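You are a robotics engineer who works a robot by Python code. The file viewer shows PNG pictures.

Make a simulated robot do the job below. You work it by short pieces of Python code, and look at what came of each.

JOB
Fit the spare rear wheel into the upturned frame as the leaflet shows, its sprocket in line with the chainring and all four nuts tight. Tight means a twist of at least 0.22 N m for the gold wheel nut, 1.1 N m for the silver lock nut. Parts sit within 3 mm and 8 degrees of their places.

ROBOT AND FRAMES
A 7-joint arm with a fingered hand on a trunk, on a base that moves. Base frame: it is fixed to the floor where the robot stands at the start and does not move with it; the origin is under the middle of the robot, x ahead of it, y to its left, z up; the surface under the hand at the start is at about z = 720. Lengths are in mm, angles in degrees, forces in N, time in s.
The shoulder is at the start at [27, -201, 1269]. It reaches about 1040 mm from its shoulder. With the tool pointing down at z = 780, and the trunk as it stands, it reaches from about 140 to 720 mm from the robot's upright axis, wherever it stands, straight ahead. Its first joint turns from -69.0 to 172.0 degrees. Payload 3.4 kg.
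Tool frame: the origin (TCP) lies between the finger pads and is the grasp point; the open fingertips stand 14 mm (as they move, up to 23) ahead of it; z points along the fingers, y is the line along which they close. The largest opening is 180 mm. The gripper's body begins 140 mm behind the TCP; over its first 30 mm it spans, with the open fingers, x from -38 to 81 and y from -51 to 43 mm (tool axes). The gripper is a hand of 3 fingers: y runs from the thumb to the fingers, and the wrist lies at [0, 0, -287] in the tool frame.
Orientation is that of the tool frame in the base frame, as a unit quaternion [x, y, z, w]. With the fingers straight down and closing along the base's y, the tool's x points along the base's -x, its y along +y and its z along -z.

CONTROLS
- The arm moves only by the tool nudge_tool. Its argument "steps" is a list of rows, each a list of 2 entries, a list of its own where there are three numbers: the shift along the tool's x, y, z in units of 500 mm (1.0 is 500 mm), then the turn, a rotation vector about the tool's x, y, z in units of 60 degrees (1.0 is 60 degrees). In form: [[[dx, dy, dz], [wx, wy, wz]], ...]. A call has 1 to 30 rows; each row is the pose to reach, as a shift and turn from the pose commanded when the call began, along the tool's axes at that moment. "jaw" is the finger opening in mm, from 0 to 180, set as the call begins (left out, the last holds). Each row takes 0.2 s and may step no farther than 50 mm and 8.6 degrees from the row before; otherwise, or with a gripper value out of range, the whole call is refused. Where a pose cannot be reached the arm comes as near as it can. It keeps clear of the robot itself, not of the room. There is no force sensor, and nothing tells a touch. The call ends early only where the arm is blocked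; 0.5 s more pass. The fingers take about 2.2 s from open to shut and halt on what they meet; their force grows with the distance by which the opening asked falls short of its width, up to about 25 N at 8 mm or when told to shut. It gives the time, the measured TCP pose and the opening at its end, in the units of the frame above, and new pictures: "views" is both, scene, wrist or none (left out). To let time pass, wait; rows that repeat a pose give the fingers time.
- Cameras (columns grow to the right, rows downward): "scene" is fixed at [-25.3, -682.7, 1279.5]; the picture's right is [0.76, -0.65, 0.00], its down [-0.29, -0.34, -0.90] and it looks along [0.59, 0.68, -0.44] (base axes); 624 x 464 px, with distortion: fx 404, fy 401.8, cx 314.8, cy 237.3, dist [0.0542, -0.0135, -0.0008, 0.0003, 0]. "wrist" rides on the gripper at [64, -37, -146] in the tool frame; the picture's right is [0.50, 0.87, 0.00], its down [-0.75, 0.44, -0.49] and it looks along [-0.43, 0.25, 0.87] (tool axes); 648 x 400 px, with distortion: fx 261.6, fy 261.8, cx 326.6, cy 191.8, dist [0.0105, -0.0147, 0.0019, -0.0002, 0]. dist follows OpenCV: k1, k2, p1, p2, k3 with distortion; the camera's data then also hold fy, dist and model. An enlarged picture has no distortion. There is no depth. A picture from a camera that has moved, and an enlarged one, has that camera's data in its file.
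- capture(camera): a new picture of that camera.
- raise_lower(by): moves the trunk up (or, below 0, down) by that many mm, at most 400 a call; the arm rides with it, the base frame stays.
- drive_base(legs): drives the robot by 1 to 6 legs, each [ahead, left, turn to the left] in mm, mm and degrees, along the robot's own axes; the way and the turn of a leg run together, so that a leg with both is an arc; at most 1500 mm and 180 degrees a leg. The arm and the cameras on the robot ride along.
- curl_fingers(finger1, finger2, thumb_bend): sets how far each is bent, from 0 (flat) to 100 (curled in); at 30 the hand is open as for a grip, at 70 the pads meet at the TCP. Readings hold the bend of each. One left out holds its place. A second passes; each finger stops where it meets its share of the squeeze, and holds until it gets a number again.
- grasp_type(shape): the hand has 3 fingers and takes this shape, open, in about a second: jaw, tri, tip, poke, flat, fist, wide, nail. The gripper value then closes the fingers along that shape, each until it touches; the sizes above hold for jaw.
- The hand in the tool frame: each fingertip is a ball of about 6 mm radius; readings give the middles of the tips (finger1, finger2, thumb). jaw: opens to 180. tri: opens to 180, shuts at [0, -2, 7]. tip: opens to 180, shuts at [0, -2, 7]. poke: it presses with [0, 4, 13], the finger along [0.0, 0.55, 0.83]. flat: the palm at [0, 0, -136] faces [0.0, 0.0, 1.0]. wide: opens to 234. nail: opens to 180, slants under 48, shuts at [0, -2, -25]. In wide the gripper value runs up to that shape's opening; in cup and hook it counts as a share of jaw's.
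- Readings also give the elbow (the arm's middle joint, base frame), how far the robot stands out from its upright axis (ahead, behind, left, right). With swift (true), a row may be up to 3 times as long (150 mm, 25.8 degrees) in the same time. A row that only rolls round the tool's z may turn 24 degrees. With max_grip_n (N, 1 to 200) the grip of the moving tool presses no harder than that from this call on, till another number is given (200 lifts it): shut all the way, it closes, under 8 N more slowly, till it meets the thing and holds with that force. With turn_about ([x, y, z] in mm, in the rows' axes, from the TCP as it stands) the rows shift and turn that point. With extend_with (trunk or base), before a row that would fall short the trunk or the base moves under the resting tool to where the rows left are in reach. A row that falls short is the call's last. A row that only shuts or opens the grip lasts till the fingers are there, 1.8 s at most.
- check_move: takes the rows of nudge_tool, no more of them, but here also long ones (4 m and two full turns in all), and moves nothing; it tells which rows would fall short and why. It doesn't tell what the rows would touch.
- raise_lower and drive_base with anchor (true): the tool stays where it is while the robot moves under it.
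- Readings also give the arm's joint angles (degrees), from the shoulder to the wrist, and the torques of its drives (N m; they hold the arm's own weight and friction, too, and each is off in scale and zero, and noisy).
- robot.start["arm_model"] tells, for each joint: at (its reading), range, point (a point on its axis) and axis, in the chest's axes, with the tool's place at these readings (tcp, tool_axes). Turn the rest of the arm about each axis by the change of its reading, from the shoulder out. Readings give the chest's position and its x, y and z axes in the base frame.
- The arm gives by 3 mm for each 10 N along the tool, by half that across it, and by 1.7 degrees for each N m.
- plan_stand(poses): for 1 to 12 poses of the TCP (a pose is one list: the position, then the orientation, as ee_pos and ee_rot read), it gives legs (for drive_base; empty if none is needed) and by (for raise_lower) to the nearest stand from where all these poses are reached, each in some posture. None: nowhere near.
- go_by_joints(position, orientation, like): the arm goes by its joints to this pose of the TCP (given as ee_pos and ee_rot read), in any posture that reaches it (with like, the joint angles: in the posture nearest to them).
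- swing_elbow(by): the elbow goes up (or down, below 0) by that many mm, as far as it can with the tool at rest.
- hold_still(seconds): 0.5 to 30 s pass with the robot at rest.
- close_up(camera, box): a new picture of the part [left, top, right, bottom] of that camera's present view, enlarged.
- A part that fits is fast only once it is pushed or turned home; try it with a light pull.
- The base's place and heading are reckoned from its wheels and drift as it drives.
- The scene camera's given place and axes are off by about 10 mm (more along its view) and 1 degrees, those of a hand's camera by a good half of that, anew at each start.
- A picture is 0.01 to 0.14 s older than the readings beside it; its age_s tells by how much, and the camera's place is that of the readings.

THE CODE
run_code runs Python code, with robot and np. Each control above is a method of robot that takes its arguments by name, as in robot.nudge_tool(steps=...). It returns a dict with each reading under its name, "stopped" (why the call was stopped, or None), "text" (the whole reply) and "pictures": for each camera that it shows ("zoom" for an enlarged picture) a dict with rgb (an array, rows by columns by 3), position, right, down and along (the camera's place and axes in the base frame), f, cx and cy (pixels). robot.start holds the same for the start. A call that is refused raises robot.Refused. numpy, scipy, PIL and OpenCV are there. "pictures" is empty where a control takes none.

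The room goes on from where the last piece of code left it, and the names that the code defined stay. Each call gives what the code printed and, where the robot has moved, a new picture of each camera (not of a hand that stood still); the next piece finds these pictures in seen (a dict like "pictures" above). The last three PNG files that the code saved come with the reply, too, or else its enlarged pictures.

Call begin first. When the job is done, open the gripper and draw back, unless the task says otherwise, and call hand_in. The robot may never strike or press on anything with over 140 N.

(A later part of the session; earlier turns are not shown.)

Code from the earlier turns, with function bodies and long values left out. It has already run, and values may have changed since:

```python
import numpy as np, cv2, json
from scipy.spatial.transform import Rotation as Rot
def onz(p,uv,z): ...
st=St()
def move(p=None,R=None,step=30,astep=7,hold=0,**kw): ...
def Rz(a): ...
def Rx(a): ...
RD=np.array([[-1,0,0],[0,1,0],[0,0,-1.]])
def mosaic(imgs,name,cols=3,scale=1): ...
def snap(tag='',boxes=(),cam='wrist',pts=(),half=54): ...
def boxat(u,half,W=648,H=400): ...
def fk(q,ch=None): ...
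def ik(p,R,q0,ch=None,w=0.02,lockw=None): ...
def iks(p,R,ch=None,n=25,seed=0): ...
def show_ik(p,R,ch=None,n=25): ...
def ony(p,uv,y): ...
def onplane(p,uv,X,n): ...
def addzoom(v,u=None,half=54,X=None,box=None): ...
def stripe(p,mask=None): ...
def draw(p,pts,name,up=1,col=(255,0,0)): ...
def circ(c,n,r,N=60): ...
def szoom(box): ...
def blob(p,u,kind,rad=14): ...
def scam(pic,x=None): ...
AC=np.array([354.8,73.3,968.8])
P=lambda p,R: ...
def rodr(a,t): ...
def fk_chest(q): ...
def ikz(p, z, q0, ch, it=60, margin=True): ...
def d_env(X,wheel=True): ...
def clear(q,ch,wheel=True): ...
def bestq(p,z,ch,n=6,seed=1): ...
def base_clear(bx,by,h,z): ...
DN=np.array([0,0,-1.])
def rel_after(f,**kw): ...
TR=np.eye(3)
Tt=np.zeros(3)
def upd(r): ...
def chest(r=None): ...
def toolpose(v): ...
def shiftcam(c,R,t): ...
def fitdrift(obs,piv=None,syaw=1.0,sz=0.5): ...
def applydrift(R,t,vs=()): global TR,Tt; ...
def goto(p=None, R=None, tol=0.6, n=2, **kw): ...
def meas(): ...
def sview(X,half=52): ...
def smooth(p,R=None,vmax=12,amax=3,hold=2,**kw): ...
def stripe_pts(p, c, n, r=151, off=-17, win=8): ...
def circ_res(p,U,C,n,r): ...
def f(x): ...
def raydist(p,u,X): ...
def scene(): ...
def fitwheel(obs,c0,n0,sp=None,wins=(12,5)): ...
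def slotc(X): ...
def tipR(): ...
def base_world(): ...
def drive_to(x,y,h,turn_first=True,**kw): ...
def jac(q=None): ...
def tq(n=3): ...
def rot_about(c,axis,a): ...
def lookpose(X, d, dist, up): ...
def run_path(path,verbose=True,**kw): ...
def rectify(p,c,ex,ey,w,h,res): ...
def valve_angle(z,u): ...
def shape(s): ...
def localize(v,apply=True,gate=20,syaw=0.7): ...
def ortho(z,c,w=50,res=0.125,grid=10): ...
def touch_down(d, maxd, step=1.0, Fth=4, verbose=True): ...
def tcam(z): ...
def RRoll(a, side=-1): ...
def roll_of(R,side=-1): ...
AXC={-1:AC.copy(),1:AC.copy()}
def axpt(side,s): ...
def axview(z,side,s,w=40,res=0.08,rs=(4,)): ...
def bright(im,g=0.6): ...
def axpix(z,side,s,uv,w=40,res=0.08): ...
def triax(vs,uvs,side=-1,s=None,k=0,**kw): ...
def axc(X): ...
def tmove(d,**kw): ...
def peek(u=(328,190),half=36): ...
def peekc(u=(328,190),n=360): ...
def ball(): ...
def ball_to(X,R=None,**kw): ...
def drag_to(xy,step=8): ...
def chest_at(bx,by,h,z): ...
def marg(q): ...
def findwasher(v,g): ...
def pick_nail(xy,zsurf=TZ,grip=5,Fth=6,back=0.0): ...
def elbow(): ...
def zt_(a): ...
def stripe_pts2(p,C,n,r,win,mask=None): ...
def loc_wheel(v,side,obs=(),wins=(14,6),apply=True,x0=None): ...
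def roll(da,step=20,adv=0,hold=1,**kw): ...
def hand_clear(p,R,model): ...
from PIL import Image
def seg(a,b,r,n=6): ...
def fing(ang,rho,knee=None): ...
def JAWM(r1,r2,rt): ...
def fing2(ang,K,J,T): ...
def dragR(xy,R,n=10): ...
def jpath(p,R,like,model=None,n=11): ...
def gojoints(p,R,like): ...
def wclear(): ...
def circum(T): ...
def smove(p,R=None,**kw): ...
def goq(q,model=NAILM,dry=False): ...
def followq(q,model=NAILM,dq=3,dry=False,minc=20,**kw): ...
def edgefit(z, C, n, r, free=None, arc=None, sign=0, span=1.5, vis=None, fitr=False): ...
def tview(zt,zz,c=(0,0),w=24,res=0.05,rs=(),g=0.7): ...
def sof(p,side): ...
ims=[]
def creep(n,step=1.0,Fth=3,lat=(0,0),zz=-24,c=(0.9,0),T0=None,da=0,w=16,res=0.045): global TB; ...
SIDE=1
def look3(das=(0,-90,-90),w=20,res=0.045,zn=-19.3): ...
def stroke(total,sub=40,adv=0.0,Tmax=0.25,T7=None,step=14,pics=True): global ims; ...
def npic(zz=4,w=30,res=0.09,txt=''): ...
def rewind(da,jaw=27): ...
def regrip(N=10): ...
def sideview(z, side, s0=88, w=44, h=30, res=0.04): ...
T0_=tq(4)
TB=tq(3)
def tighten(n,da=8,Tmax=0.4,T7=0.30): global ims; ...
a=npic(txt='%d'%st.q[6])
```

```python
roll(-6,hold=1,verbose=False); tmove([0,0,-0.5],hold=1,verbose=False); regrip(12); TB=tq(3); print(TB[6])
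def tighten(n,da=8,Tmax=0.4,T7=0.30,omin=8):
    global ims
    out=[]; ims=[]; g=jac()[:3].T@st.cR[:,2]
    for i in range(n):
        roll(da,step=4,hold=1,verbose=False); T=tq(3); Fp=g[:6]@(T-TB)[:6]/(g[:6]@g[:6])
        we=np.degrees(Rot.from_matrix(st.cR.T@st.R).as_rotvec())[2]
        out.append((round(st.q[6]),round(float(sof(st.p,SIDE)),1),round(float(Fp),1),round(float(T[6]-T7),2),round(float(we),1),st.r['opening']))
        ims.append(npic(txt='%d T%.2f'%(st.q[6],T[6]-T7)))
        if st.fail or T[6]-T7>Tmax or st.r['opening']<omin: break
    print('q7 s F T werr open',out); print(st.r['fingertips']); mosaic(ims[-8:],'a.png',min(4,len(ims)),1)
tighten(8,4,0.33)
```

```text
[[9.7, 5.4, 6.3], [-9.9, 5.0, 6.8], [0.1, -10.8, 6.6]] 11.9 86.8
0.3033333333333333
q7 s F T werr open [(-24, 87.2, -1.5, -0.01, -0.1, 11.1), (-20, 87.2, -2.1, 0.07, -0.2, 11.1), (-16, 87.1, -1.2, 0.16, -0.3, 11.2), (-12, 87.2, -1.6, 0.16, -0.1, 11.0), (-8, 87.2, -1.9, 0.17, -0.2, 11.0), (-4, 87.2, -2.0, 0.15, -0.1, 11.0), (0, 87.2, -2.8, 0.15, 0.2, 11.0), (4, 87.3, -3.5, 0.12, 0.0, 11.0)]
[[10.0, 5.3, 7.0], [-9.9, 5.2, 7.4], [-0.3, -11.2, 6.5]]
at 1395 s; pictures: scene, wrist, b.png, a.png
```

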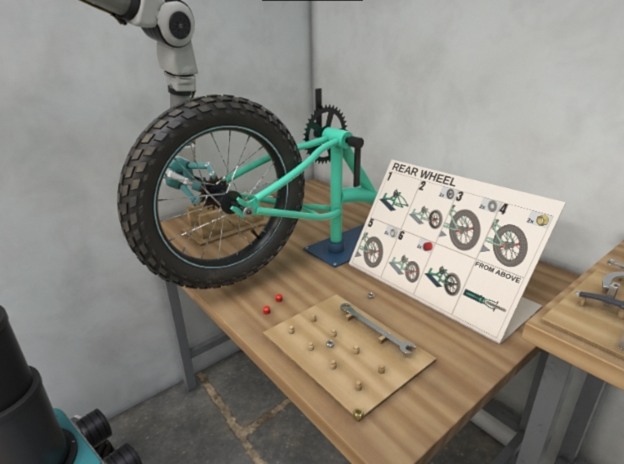

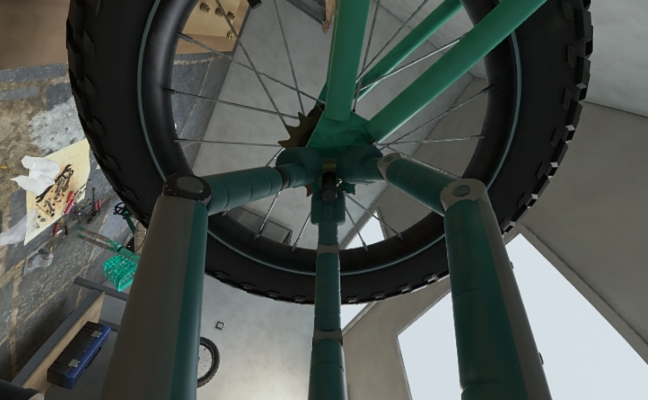

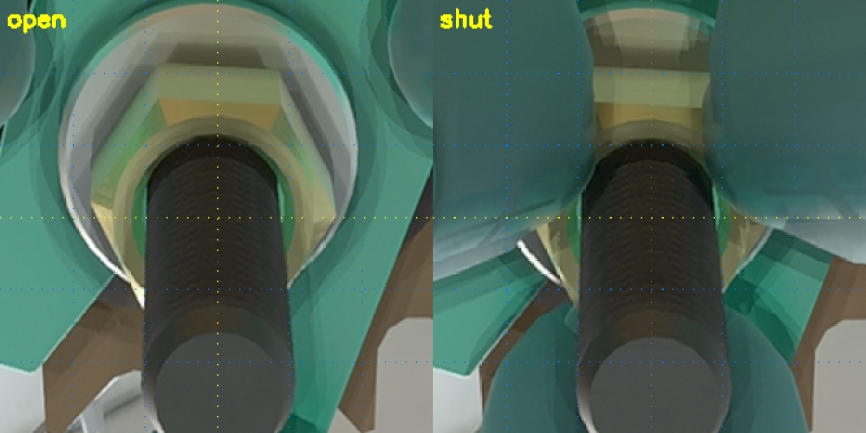

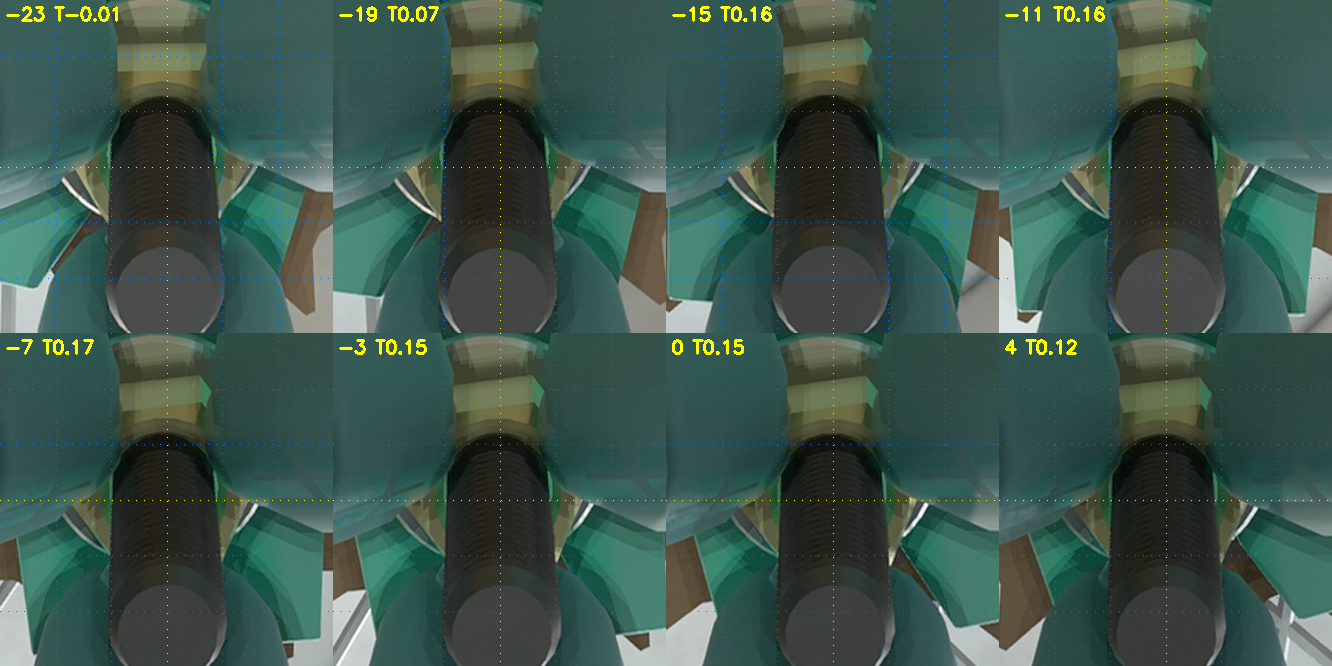

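```python
tighten(12,10,0.33)
```

```text
q7 s F T werr open [(14, 86.5, -2.9, 0.19, -0.3, 10.8), (24, 86.7, -2.6, 0.21, -0.1, 11.4), (34, 86.7, -3.2, 0.21, -0.4, 11.7), (44, 86.5, -1.1, 0.23, -0.3, 12.1), (54, 86.9, -1.8, 0.27, -0.4, 11.9), (65, 91.1, 7.2, 0.01, -0.0, 1.3)]
[[-8.6, 5.5, 3.9], [-6.7, -8.4, 5.5], [-0.3, -12.1, 7.8]]
at 1409 s; pictures: scene, wrist, a.png
```

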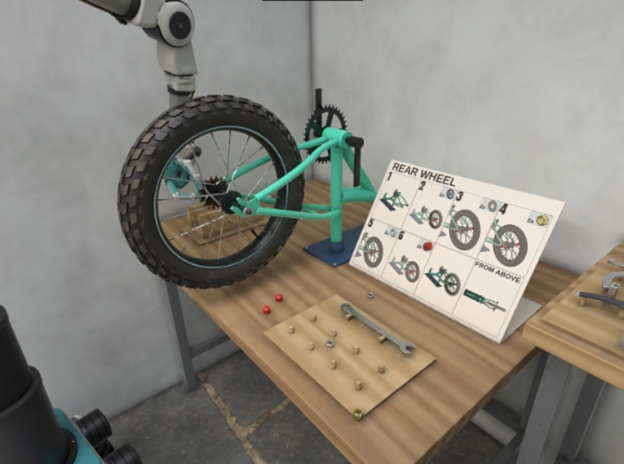

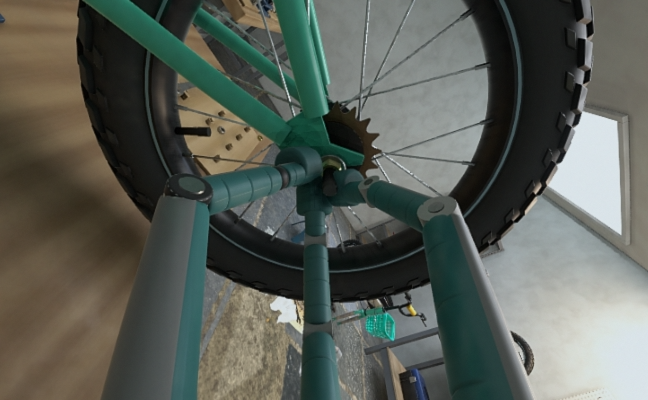

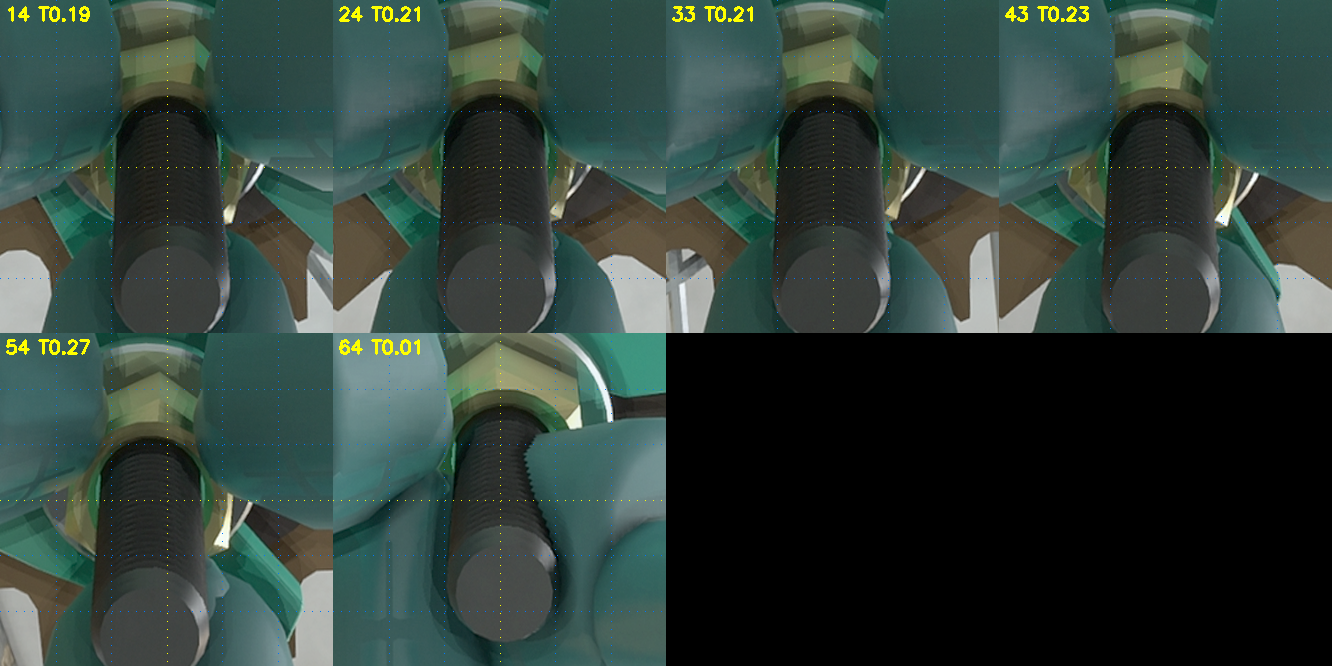

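```python
move(jaw=30,max_grip_n=200,hold=6,verbose=False)
roll(-30,hold=2,verbose=False); a=npic(txt='%d'%st.q[6]); print(st.q,sof(st.p,1),roll_of(st.cR,1))
Image.fromarray(cv2.resize(a,None,fx=2,fy=2)).save('a.png')
tmove([0,0,-45],step=12,hold=1)
print(TR,Tt)
```

```text
[ 21.8  76.1 -99.7  78.2 -77.6 101.7  34.6] 87.58078958085815 29.999999999999908
t=1414 p [359.6 209.4 969.6] err [ 0.2 -0.6 -0.3] werr [0.03, -0.18, 0.16] open 29.5 q [ 25.   74.  -97.8  74.  -77.9 107.2  33.5]
[[ 1. -0.  0.]
 [ 0.  1.  0.]
 [ 0.  0.  1.]] [ 7.7  5.8 -0. ]
at 1415 s; pictures: scene, wrist, a.png
```

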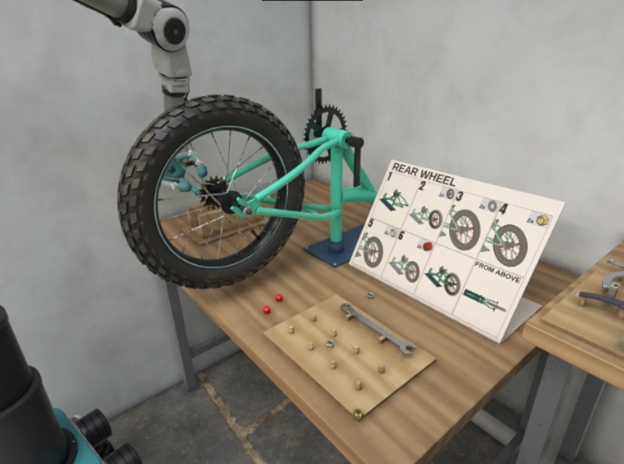

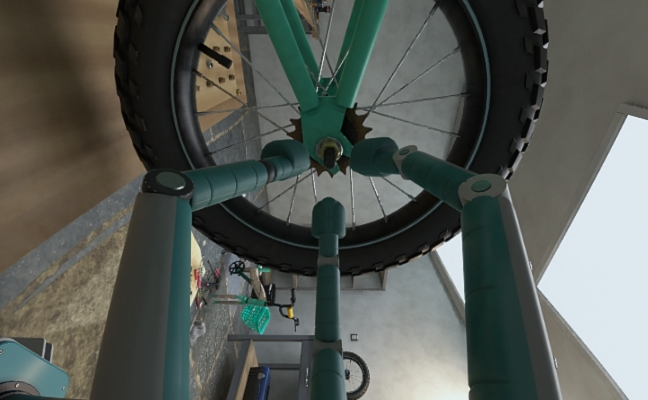

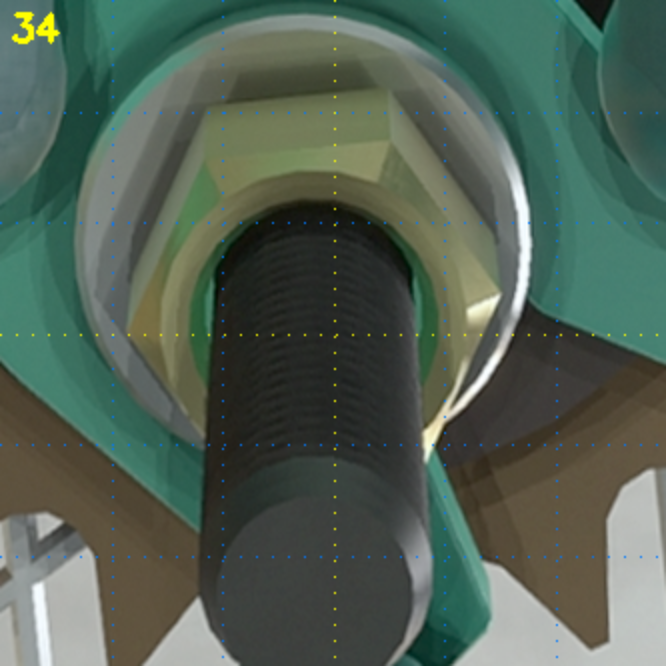

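```python
TRL,TtL=TR.copy(),Tt.copy(); AXCL=AXC[1].copy(); baseL=base_world(); GOLD_L=24.5
move(jaw=20,hold=1,verbose=False)
RV2=Rz(150)@RD
smove([375,235,1010],Rx(-72)@RV2,step=25,astep=5)
smove([385,260,1110],Rx(-45)@RV2,step=25,astep=5)
smove([380,260,1220],Rx(-18)@RV2,step=25,astep=5)
smove([380,240,1290],RV2,step=25,astep=5,hold=1)
```

```text
t=1417 p [ 372.9  235.  1008.8] err [-2.1 -0.  -1.2] werr [-0.03, -0.31, 0.23] open 20.3 q [ 29.8  91.  -92.4  93.4 -81.9  98.7  36.9]
  clear 70 (3, 'wall') elbow [ 437.  345. 1409.]
t=1419 p [ 382.3  260.2 1108.8] err [-2.7  0.2 -1.2] werr [-0.06, -0.17, 0.52] open 20.3 q [ 39.1 122.1 -86.1 117.3 -82.4  87.9  31. ]
  clear 115 (3, 'wall') elbow [ 415.  219. 1573.]
STOPPED None ['out of reach, approached as far as the arm can: row 6 (row 6: joint 2, 6 at its end (1 is at the shoulder); short by 13.0 mm and 3.0 degrees)']
t=1422 p [ 379.1  262.  1204.7] err [0. 0. 0.] werr [0.0, 0.0, 0.0] open 20.4 q [ 87.2 146.5 -81.7 127.1 -88.7 115.   18.3]
Traceback (most recent call last):
  File "code204", line 7, in <module>
    smove([380,260,1220],Rx(-18)@RV2,step=25,astep=5)
    ~~~~~^^^^^^^^^^^^^^^^^^^^^^^^^^^^^^^^^^^^^^^^^^^^
  File "code162", line 4, in smove
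    if st.fail: raise RuntimeError('fell short')
                ^^^^^^^^^^^^^^^^^^^^^^^^^^^^^^^^
RuntimeError: fell short
at 1422 s; pictures: scene, wrist
```

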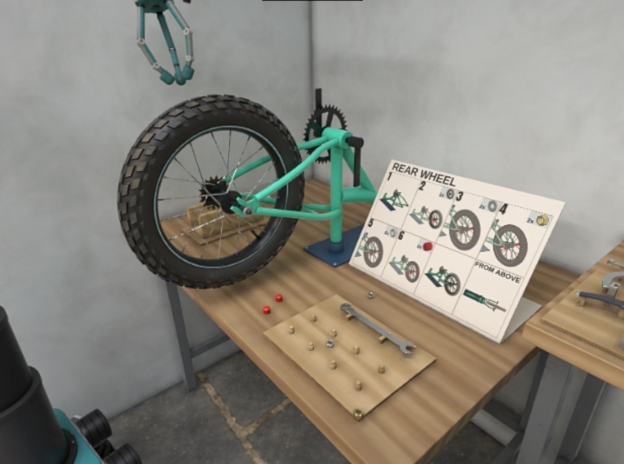

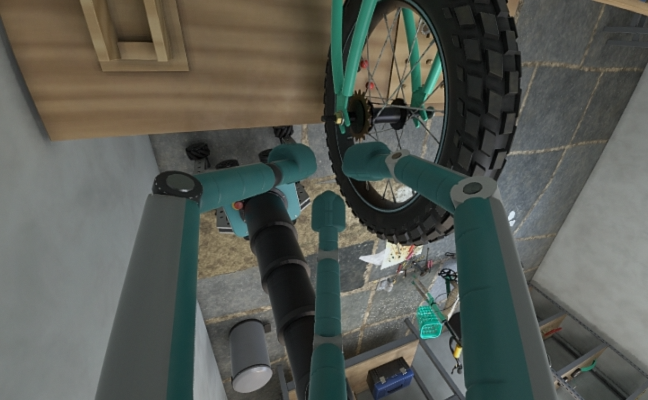

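```python
print(elbow().round(0))
smove([395,280,1120],Rx(-15)@RV2,step=20,astep=4,hold=1)
drive_to(-175,190,70,anchor=True); print(elbow().round(0),clear(st.q,chest()),base_world())
```

```text
[ 341.   11. 1451.]
STOPPED None ['out of reach, approached as far as the arm can: row 3 (row 3: joint 2 at its end (1 is at the shoulder); short by 9.0 mm and 1.0 degrees)']
t=1423 p [ 386.6  272.4 1163.6] err [0. 0. 0.] werr [0.0, 0.0, 0.0] open 20.4 q [ 91.1 146.9 -86.3 126.6 -92.6 111.9  17.2]
Traceback (most recent call last):
  File "code205", line 3, in <module>
    smove([395,280,1120],Rx(-15)@RV2,step=20,astep=4,hold=1)
    ~~~~~^^^^^^^^^^^^^^^^^^^^^^^^^^^^^^^^^^^^^^^^^^^^^^^^^^^
  File "code162", line 4, in smove
    if st.fail: raise RuntimeError('fell short')
                ^^^^^^^^^^^^^^^^^^^^^^^^^^^^^^^^
RuntimeError: fell short
at 1423 s; pictures: scene, wrist
```

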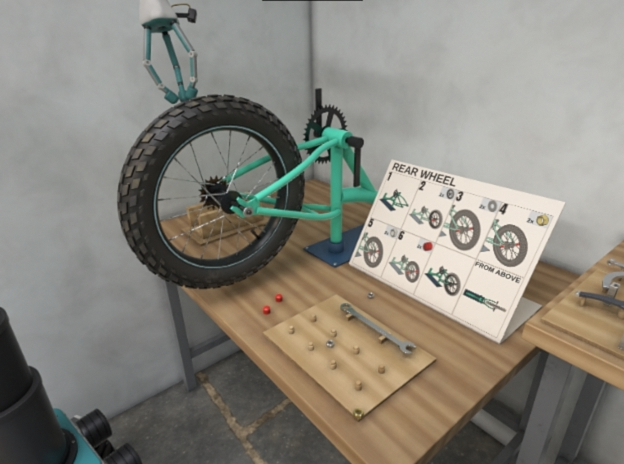

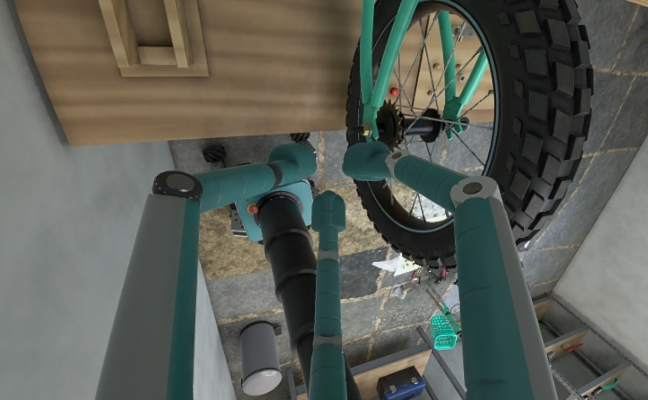

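```python
drive_to(-175,190,60,anchor=True); print(elbow().round(0),clear(st.q,chest()),base_world())
```

```text
None [-182.2, 184.7, 60.6] [-169.8, 181.3, 1432.4] [499.0, 284.0, 271.0, 653.0]
t=1430 p [ 386.3  276.5 1163.6] err [0. 0. 0.] werr [0.0, 0.0, 0.0] open 20.4 q [ 81.6  80.1 -79.2 105.  -92.5 111.2  25.2]
[ 388.   12. 1424.] (np.float64(125.04786676378487), (2, 'wheel')) (np.float64(-176.68422250685882), np.float64(188.25898705670258), np.float64(61.2874392734942))
at 1430 s; pictures: scene, wrist
```

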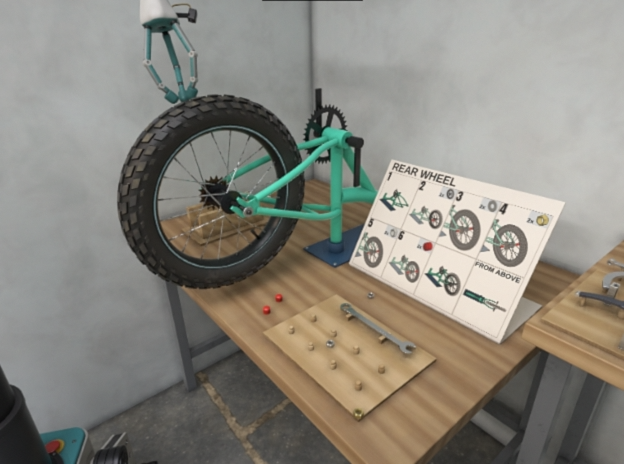

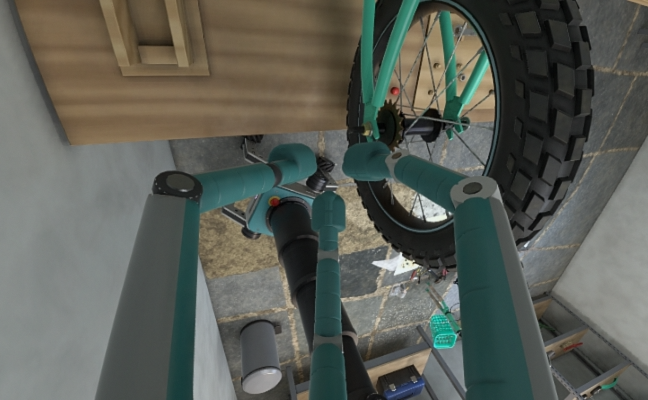

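```python
smove([385,280,1200],RV2,step=20,astep=4)
smove([380,230,1290],RV2,step=25,astep=4,hold=1)
drive_to(-175,170,25,anchor=True); print(elbow().round(0),clear(st.q,chest()),base_world())
smove([370,-150,1290],Rz(100)@RD,step=30,astep=5,hold=1)
```

```text
t=1433 p [ 384.4  276.4 1198.6] err [-0.6 -3.6 -1.4] werr [-0.17, -0.19, 0.06] open 20.4 q [ 83.3  93.7 -74.7 113.4 -86.7  97.9  21.2]
  clear 170 (2, 'wheel') elbow [ 356.  -73. 1438.]
t=1435 p [ 379.8  227.3 1289.1] err [-0.2 -2.7 -0.9] werr [-0.17, -0.19, 0.06] open 20.4 q [ 87.9  97.8 -64.6 113.3 -80.6 111.4  18.6]
  clear 188 (2, 'wheel') elbow [ 338.  -98. 1446.]
None [-178.6, 161.9, 24.0] [-168.3, 154.2, 1428.9] [631.0, 281.0, 270.0, 531.0]
t=1442 p [ 380.3  225.9 1289.5] err [0. 0. 0.] werr [0.0, 0.0, 0.0] open 20.4 q [ 92.8  42.4 -71.4  89.5 -88.1 110.4  12.1]
[ 308.  -95. 1451.] (np.float64(194.85725313035306), (2, 'wheel')) (np.float64(-172.8109319889137), np.float64(165.50382015853205), np.float64(24.687439273494196))
t=1446 p [ 369.9 -147.8 1290.6] err [-0.1  2.2  0.6] werr [0.02, -0.16, -0.14] open 20.4 q [ 98.8  91.4 -75.6  99.8 -86.7 112.8  23.8]
  clear 282 (4, 'wheel') elbow [ 111. -349. 1442.]
at 1446 s; pictures: scene, wrist
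```

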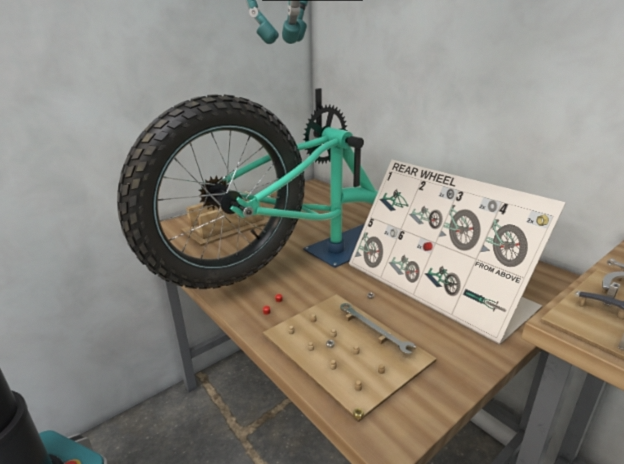

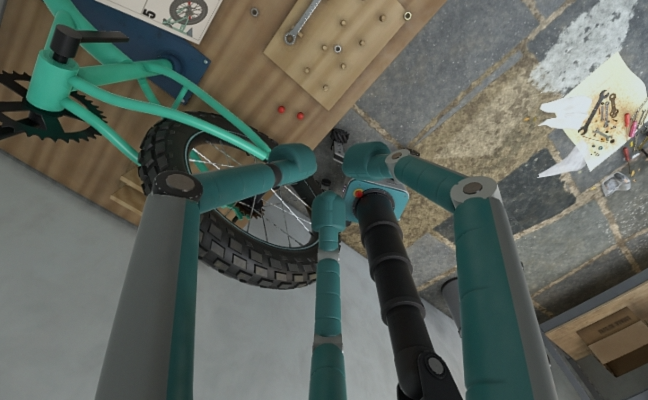

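```python
smove([400,-185,1280],step=30,hold=0)
drive_to(-146,75,0,anchor=True); print(elbow().round(0),clear(st.q,chest()),base_world())
rel_after(robot.raise_lower,by=-292); print(elbow().round(0),clear(st.q,chest()))
v=snap('locR'); x=localize(v,apply=False,gate=25)
```

```text
t=1446 p [ 400.  -182.5 1281.7] err [0.  2.5 1.7] werr [0.0, -0.0, -0.14] open 20.4 q [ 97.1  91.3 -75.4  92.5 -89.8 111.5  16. ]
  clear 298 (4, 'wheel') elbow [ 111. -349. 1442.]
None [-149.5, 71.8, -0.9] [-149.1, 63.4, 1431.2] [639.0, 290.0, 264.0, 561.0]
t=1453 p [ 400.7 -181.9 1281.9] err [0. 0. 0.] werr [0.0, 0.0, 0.0] open 20.4 q [ 97.5  50.3 -80.1  85.6 -86.7 105.9  25.8]
[ 141. -401. 1475.] (np.float64(295.934922454616), (4, 'wheel')) (np.float64(-142.63202553551318), np.float64(75.75944091795283), np.float64(-0.21256072650580382))
None [-149.5, 72.0, -0.9] [-110.3, 64.9, 1138.7] [646.0, 290.0, 264.0, 575.0]
t=1458 p [ 400.7 -181.4  990.6] err [0. 0. 0.] werr [0.0, 0.0, 0.0] open 20.4 q [ 94.1  52.1 -63.2  93.5 -91.2 114.1  30.3]
[ 171. -413. 1136.] (np.float64(131.94819039361803), (4, 'frame'))
localize [-3.12, -12.73, -0.52, 0.01] n 93 inl 77 med 0.35
at 1458 s; pictures: scene, wrist
```

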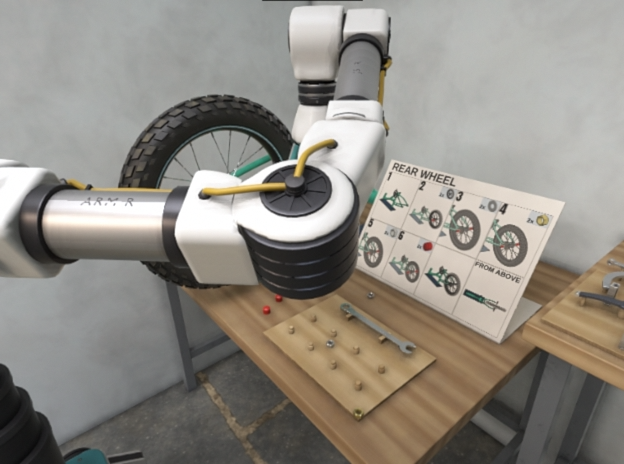

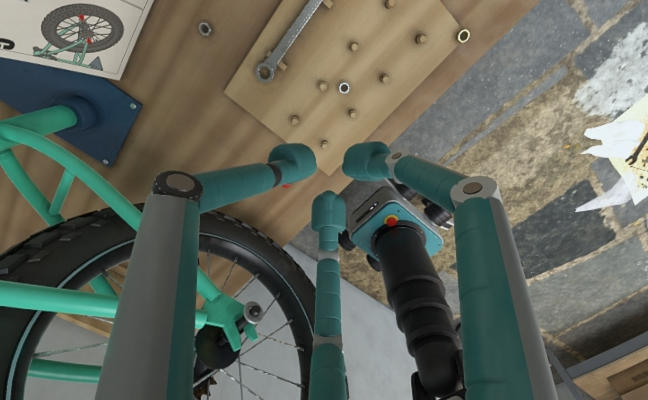

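```python
localize(v,apply=True,gate=25)
_denv=d_env
def d_env(X,wheel=True):
    d=_denv(X,wheel); X=np.atleast_2d(X); d['scam']=np.hypot(X[:,0]+25,X[:,1]+683)-50+np.maximum(X[:,2]-1340,0); return d
shape('nail'); move(jaw=27,hold=1,verbose=False)
smove([380,-270,880],Rz(70)@RD,step=30,astep=6)
smove([335,-350,770],Rz(60)@RD,step=25,astep=6,hold=2)
v=snap('g2',pts=[[325,-372,730]],half=54); localize(v,apply=False)
Image.fromarray(ortho(v['zc'][0],[325,-372,732],50,0.06,10)).save('a.png'); Image.fromarray(v['z'][0]['rgb']).save('b.png')
```

```text
localize [-3.12, -12.73, -0.52, 0.01] n 93 inl 77 med 0.35
t=1463 p [ 378.7 -270.   878.3] err [-1.3 -0.  -1.7] werr [0.19, 0.13, 0.06] open 26.6 q [ 87.3  65.5 -72.   97.7 -93.2  99.3  50.6]
  clear 101 (2, 'scam') elbow [  90. -472. 1115.]
t=1465 p [ 332.6 -351.8  769. ] err [-2.4 -1.8 -1. ] werr [0.08, 0.31, -0.24] open 26.6 q [ 75.   77.3 -75.   99.3 -96.2  84.1  51.1]
  clear 50 (2, 'scam') elbow [  16. -502. 1101.]
few 6
at 1465 s; pictures: scene, wrist, a.png, b.png
```

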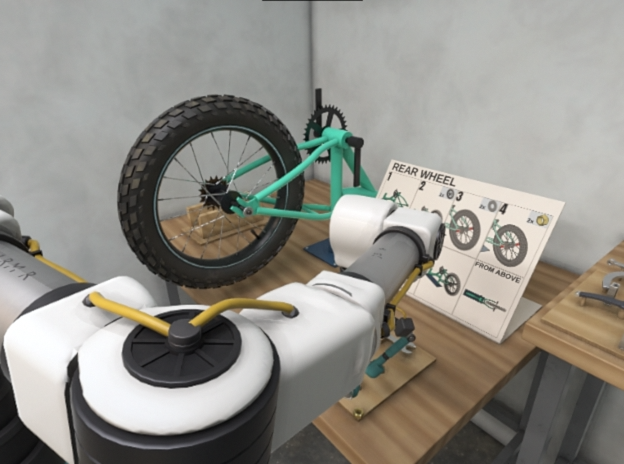

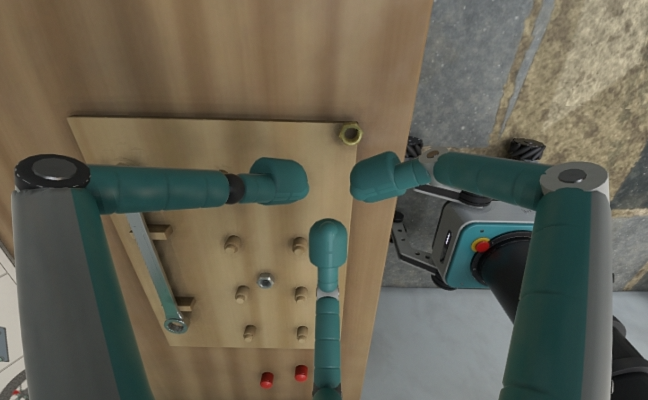

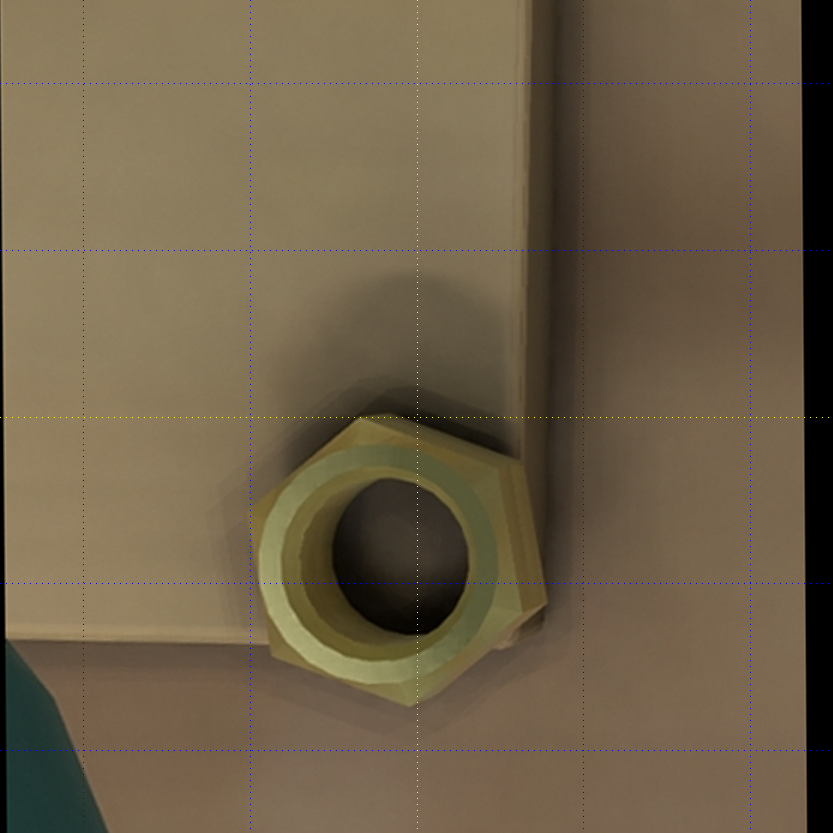

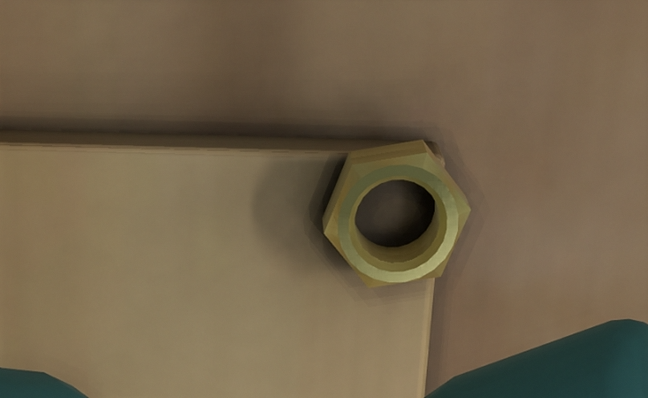

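```python
RN=Rz(130)@RD
move([318,-368,750],RN,step=10,astep=7,hold=1); print(clear(st.q,chest()))
goto([316.3,-370.1,730],RN,step=8); print(clear(st.q,chest()),elbow())
v2=snap('g2b',pts=[[316.3,-370.1,730]],half=54)
Image.fromarray(ortho(v2['zc'][0],[316.3,-370.1,732],30,0.05,5)).save('a.png')
```

```text
t=1468 p [ 318.  -366.9  748.7] err [-0.   1.1 -1.3] werr [-0.01, 0.26, 0.01] open 26.6 q [ 76.8  80.3 -80.3  99.9 -95.6  80.2 -21. ]
(np.float64(43.52941917136732), (2, 'scam'))
t=1470 p [ 315.5 -371.4  729.3] err [-1.5 -0.2 -2.7] werr [-0.01, 0.26, -0.03] open 26.6 q [ 74.9  80.3 -80.9  99.1 -96.2  77.6 -21.5]
(np.float64(43.46377829805934), (2, 'scam')) [  -4.6 -506.9 1102.9]
at 1470 s; pictures: scene, wrist, a.png
```

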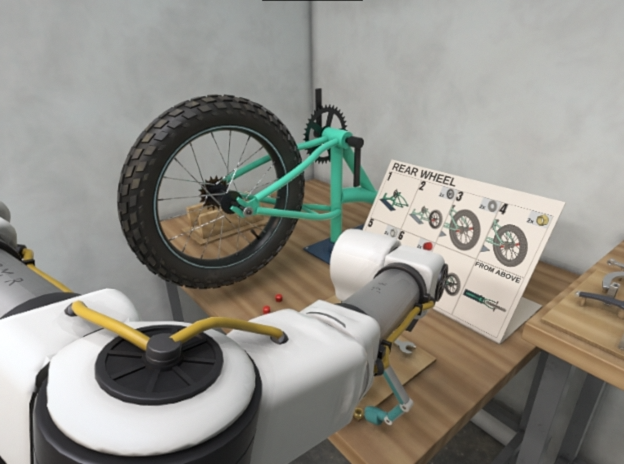

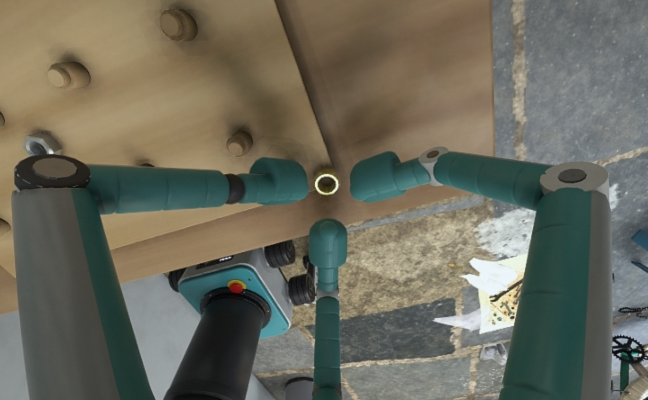

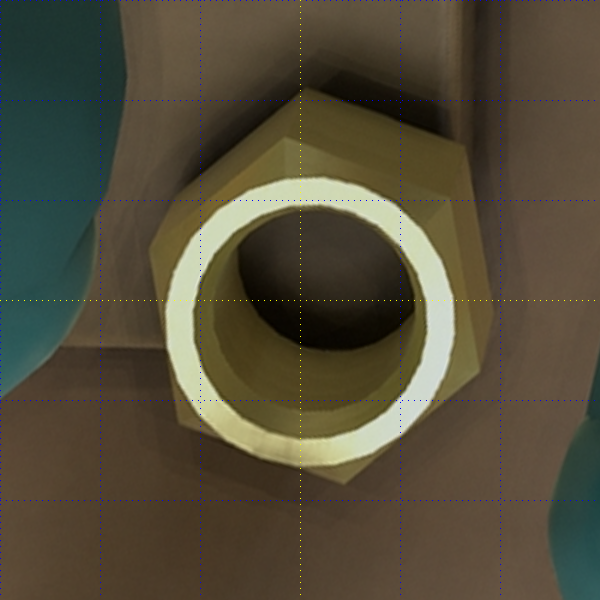

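```python
pg=onz(v2['c'],(233,147),741.5); print(pg,np.hypot(*(pg[:2]-[315.8,-370.8])))
goto([315.8,-370.8,713],step=6)
touch_down(DN,9,1.0,4); print(st.p)
Image.fromarray(peekc((328,200),398)).save('a.png')
```

```text
[ 358.2 -332.4  741.5] 57.217875537114146
t=1472 p [ 313.9 -371.6  713.3] err [-2.3 -0.5 -1.8] werr [-0.01, 0.26, 0.01] open 26.6 q [ 73.4  79.7 -81.5  98.3 -96.9  75.6 -21.4]
[(-711.6, -0.2), (-711.2, 1.0), (-710.8, 3.2), (-709.7, 4.8)]
[ 315.4 -371.8  709.7]
at 1476 s; pictures: scene, wrist, a.png
```

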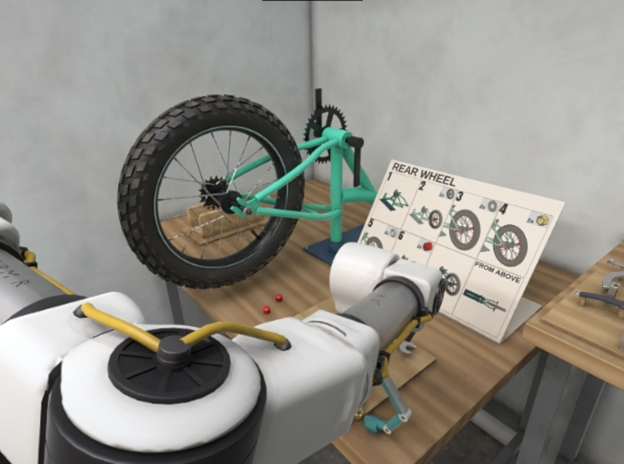

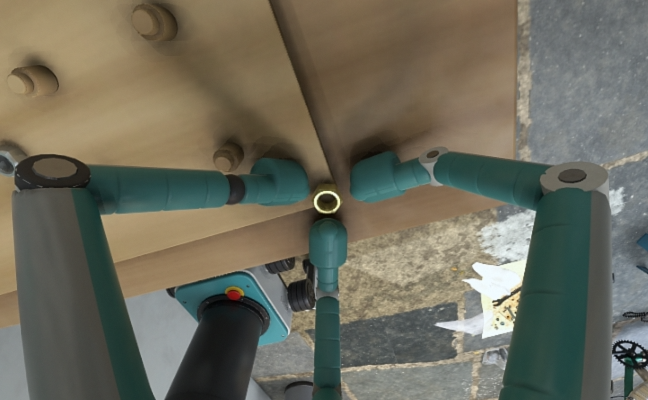

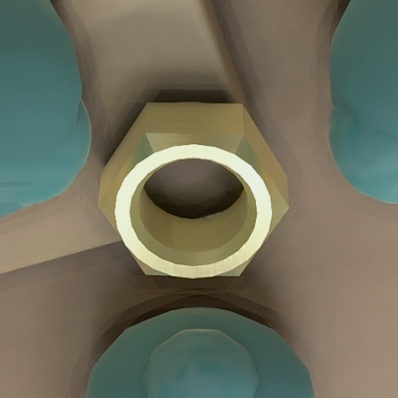

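```python
move(st.cp+[0,0,1.5],hold=1,verbose=False)
move(st.cp+[2.1,-0.2,-0.5],hold=2); a=peekc((328,200),398)
move(jaw=0,max_grip_n=5,hold=8); b=peekc((328,200),398)
move(st.cp+[0,0,16],step=8,hold=2); c=peekc((328,200),398); print(st.r['fingertips'])
mosaic([a,b,c],'a.png',3,1.2)
```

```text
t=1477 p [ 316.9 -372.4  709.5] err [-1.4 -1.  -1.1] werr [0.05, 0.1, -0.14] open 27.1 q [ 73.   79.4 -81.5  97.6 -96.9  75.1 -21.8]
t=1480 p [ 317.5 -372.7  709.5] err [-0.8 -1.3 -1.1] werr [-0.06, 0.15, -0.14] open 12.6 q [ 73.1  79.2 -81.5  97.5 -97.   75.3 -21.7]
t=1481 p [ 317.8 -371.8  724.7] err [-0.5 -0.4 -1.9] werr [-0.06, 0.15, 0.01] open 12.5 q [ 74.   79.7 -80.5  98.4 -96.5  77.2 -21.6]
[[10.8, 5.7, -25.3], [-10.0, 6.7, -25.2], [-0.4, -12.3, -25.9]]
at 1481 s; pictures: scene, wrist, a.png
```

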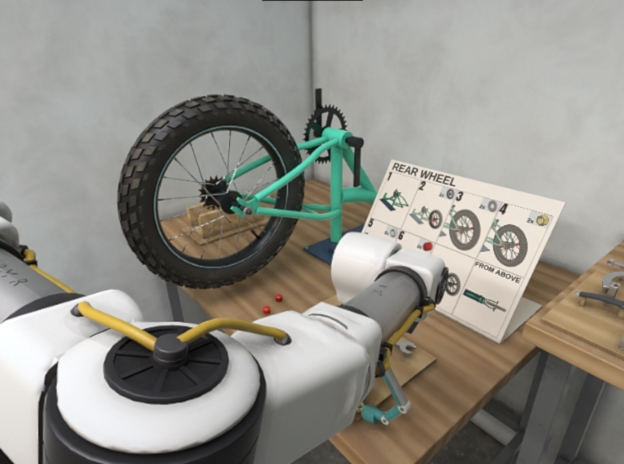

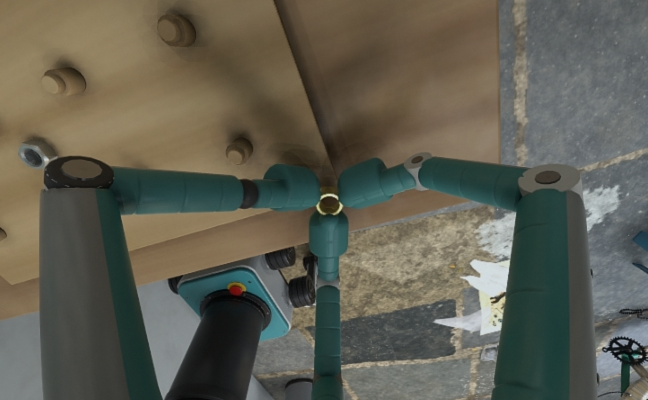

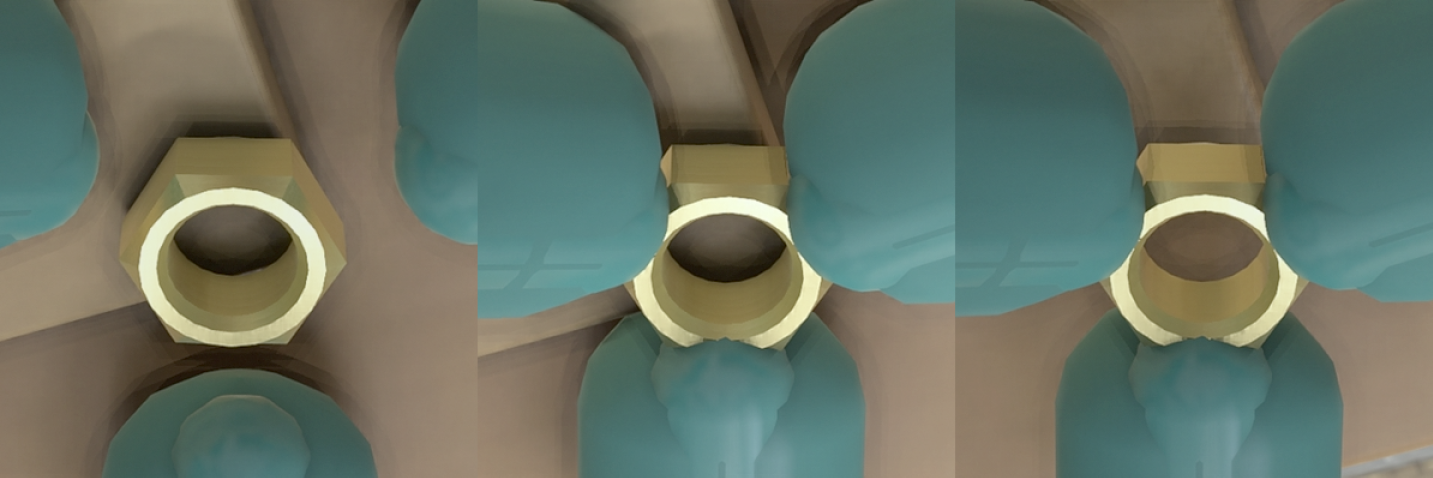

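```python
move(jaw=0,max_grip_n=8,hold=2,verbose=False)
print(roll_of(Rx(90)@RN,-1), AXC[-1]-AC)
smove([340,-320,800],step=16)
smove([360,-220,900],Rx(35)@RN,step=22,astep=5)
smove([355,-130,955],Rx(70)@RN,step=22,astep=5)
SIDE=-1
smove(axpt(-1,125),RRoll(roll_of(Rx(90)@RN,-1),-1),step=20,astep=5,hold=2)
Image.fromarray(peekc((328,180),398)).save('a.png')
```

```text
-129.9943586933955 [ 0.5 -2.  -0.4]
t=1483 p [ 337.9 -320.2  798.9] err [-2.1 -0.2 -1.1] werr [-0.06, 0.15, -0.14] open 12.5 q [ 80.   75.1 -75.5 101.9 -95.2  88.6 -14.4]
  clear 58 (2, 'scam') elbow [  34. -496. 1104.]
t=1486 p [ 359.7 -222.6  898.9] err [-0.3 -2.6 -1.1] werr [0.22, 0.07, 0.02] open 11.8 q [ 76.4  76.  -69.9  93.6 -61.3  81.  -26.8]
  clear 53 (2, 'scam') elbow [  24. -497. 1109.]
t=1487 p [ 355.9 -131.3  955.7] err [ 0.9 -1.3  0.7] werr [0.18, -0.12, -0.28] open 11.8 q [ 60.3  76.1 -66.9  96.4 -27.1  68.  -45.4]
  clear 51 (2, 'scam') elbow [  11. -499. 1073.]
t=1489 p [354.8 -55.2 967.6] err [ 2.  -1.5 -0.8] werr [0.11, -0.17, -0.16] open 11.8 q [ 49.6  70.3 -66.8 102.7  -8.8  58.6 -61.7]
  clear 69 (2, 'scam') elbow [  21. -484. 1031.]
at 1489 s; pictures: scene, wrist, a.png
```

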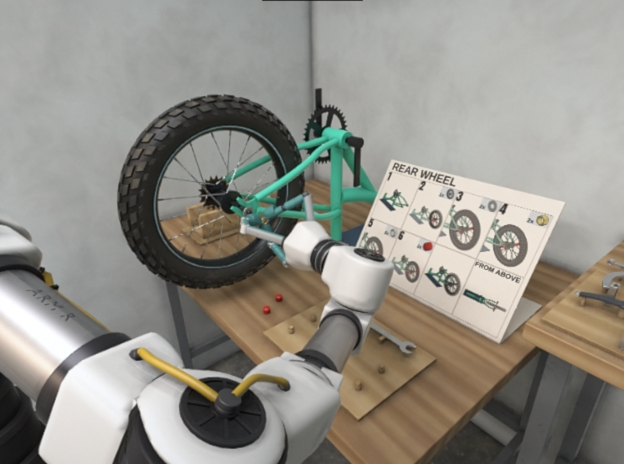

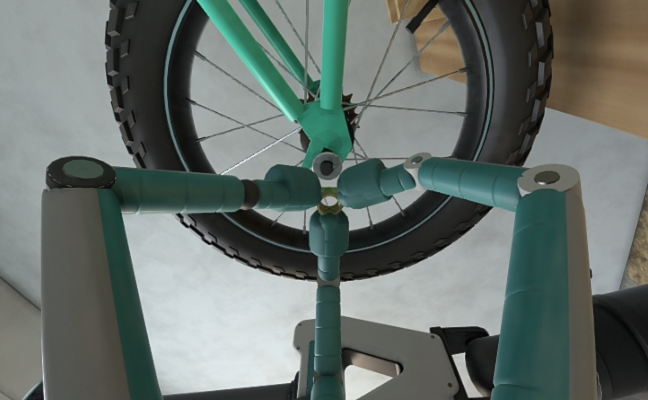

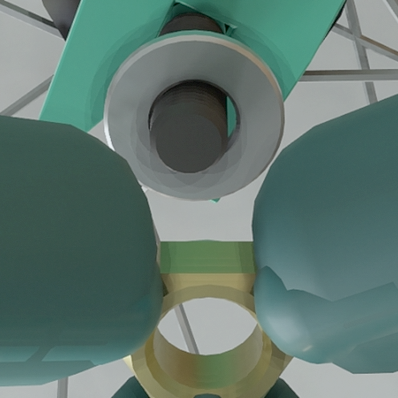

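```python
VR=[]
for da in (0,100,-200):
    if da: roll(da,hold=2,verbose=False)
    VR.append(snap('R1',boxes=[boxat((328,170),54)])); print(st.q,VR[-1]['tp'].round(1))
mosaic([bright(axview(w['zc'][0],-1,104.5,24,0.06,(3.9,)),0.6) for w in VR],'a.png',3,1)
Image.fromarray(sview(axpt(-1,88),24)['rgb']).save('b.png')
```

```text
[ 49.6  70.3 -66.8 102.7  -8.8  58.6 -61.7] [354.9 -53.9 967.2]
[ 63.1  72.4 -83.3 104.2  -2.6  57.9  33.3] [351.7 -54.5 967.6]
[  35.3   65.3  -46.8  100.9  -19.2   61.2 -152.4] [352.8 -54.6 965.8]
at 1494 s; pictures: scene, wrist, a.png, b.png
```

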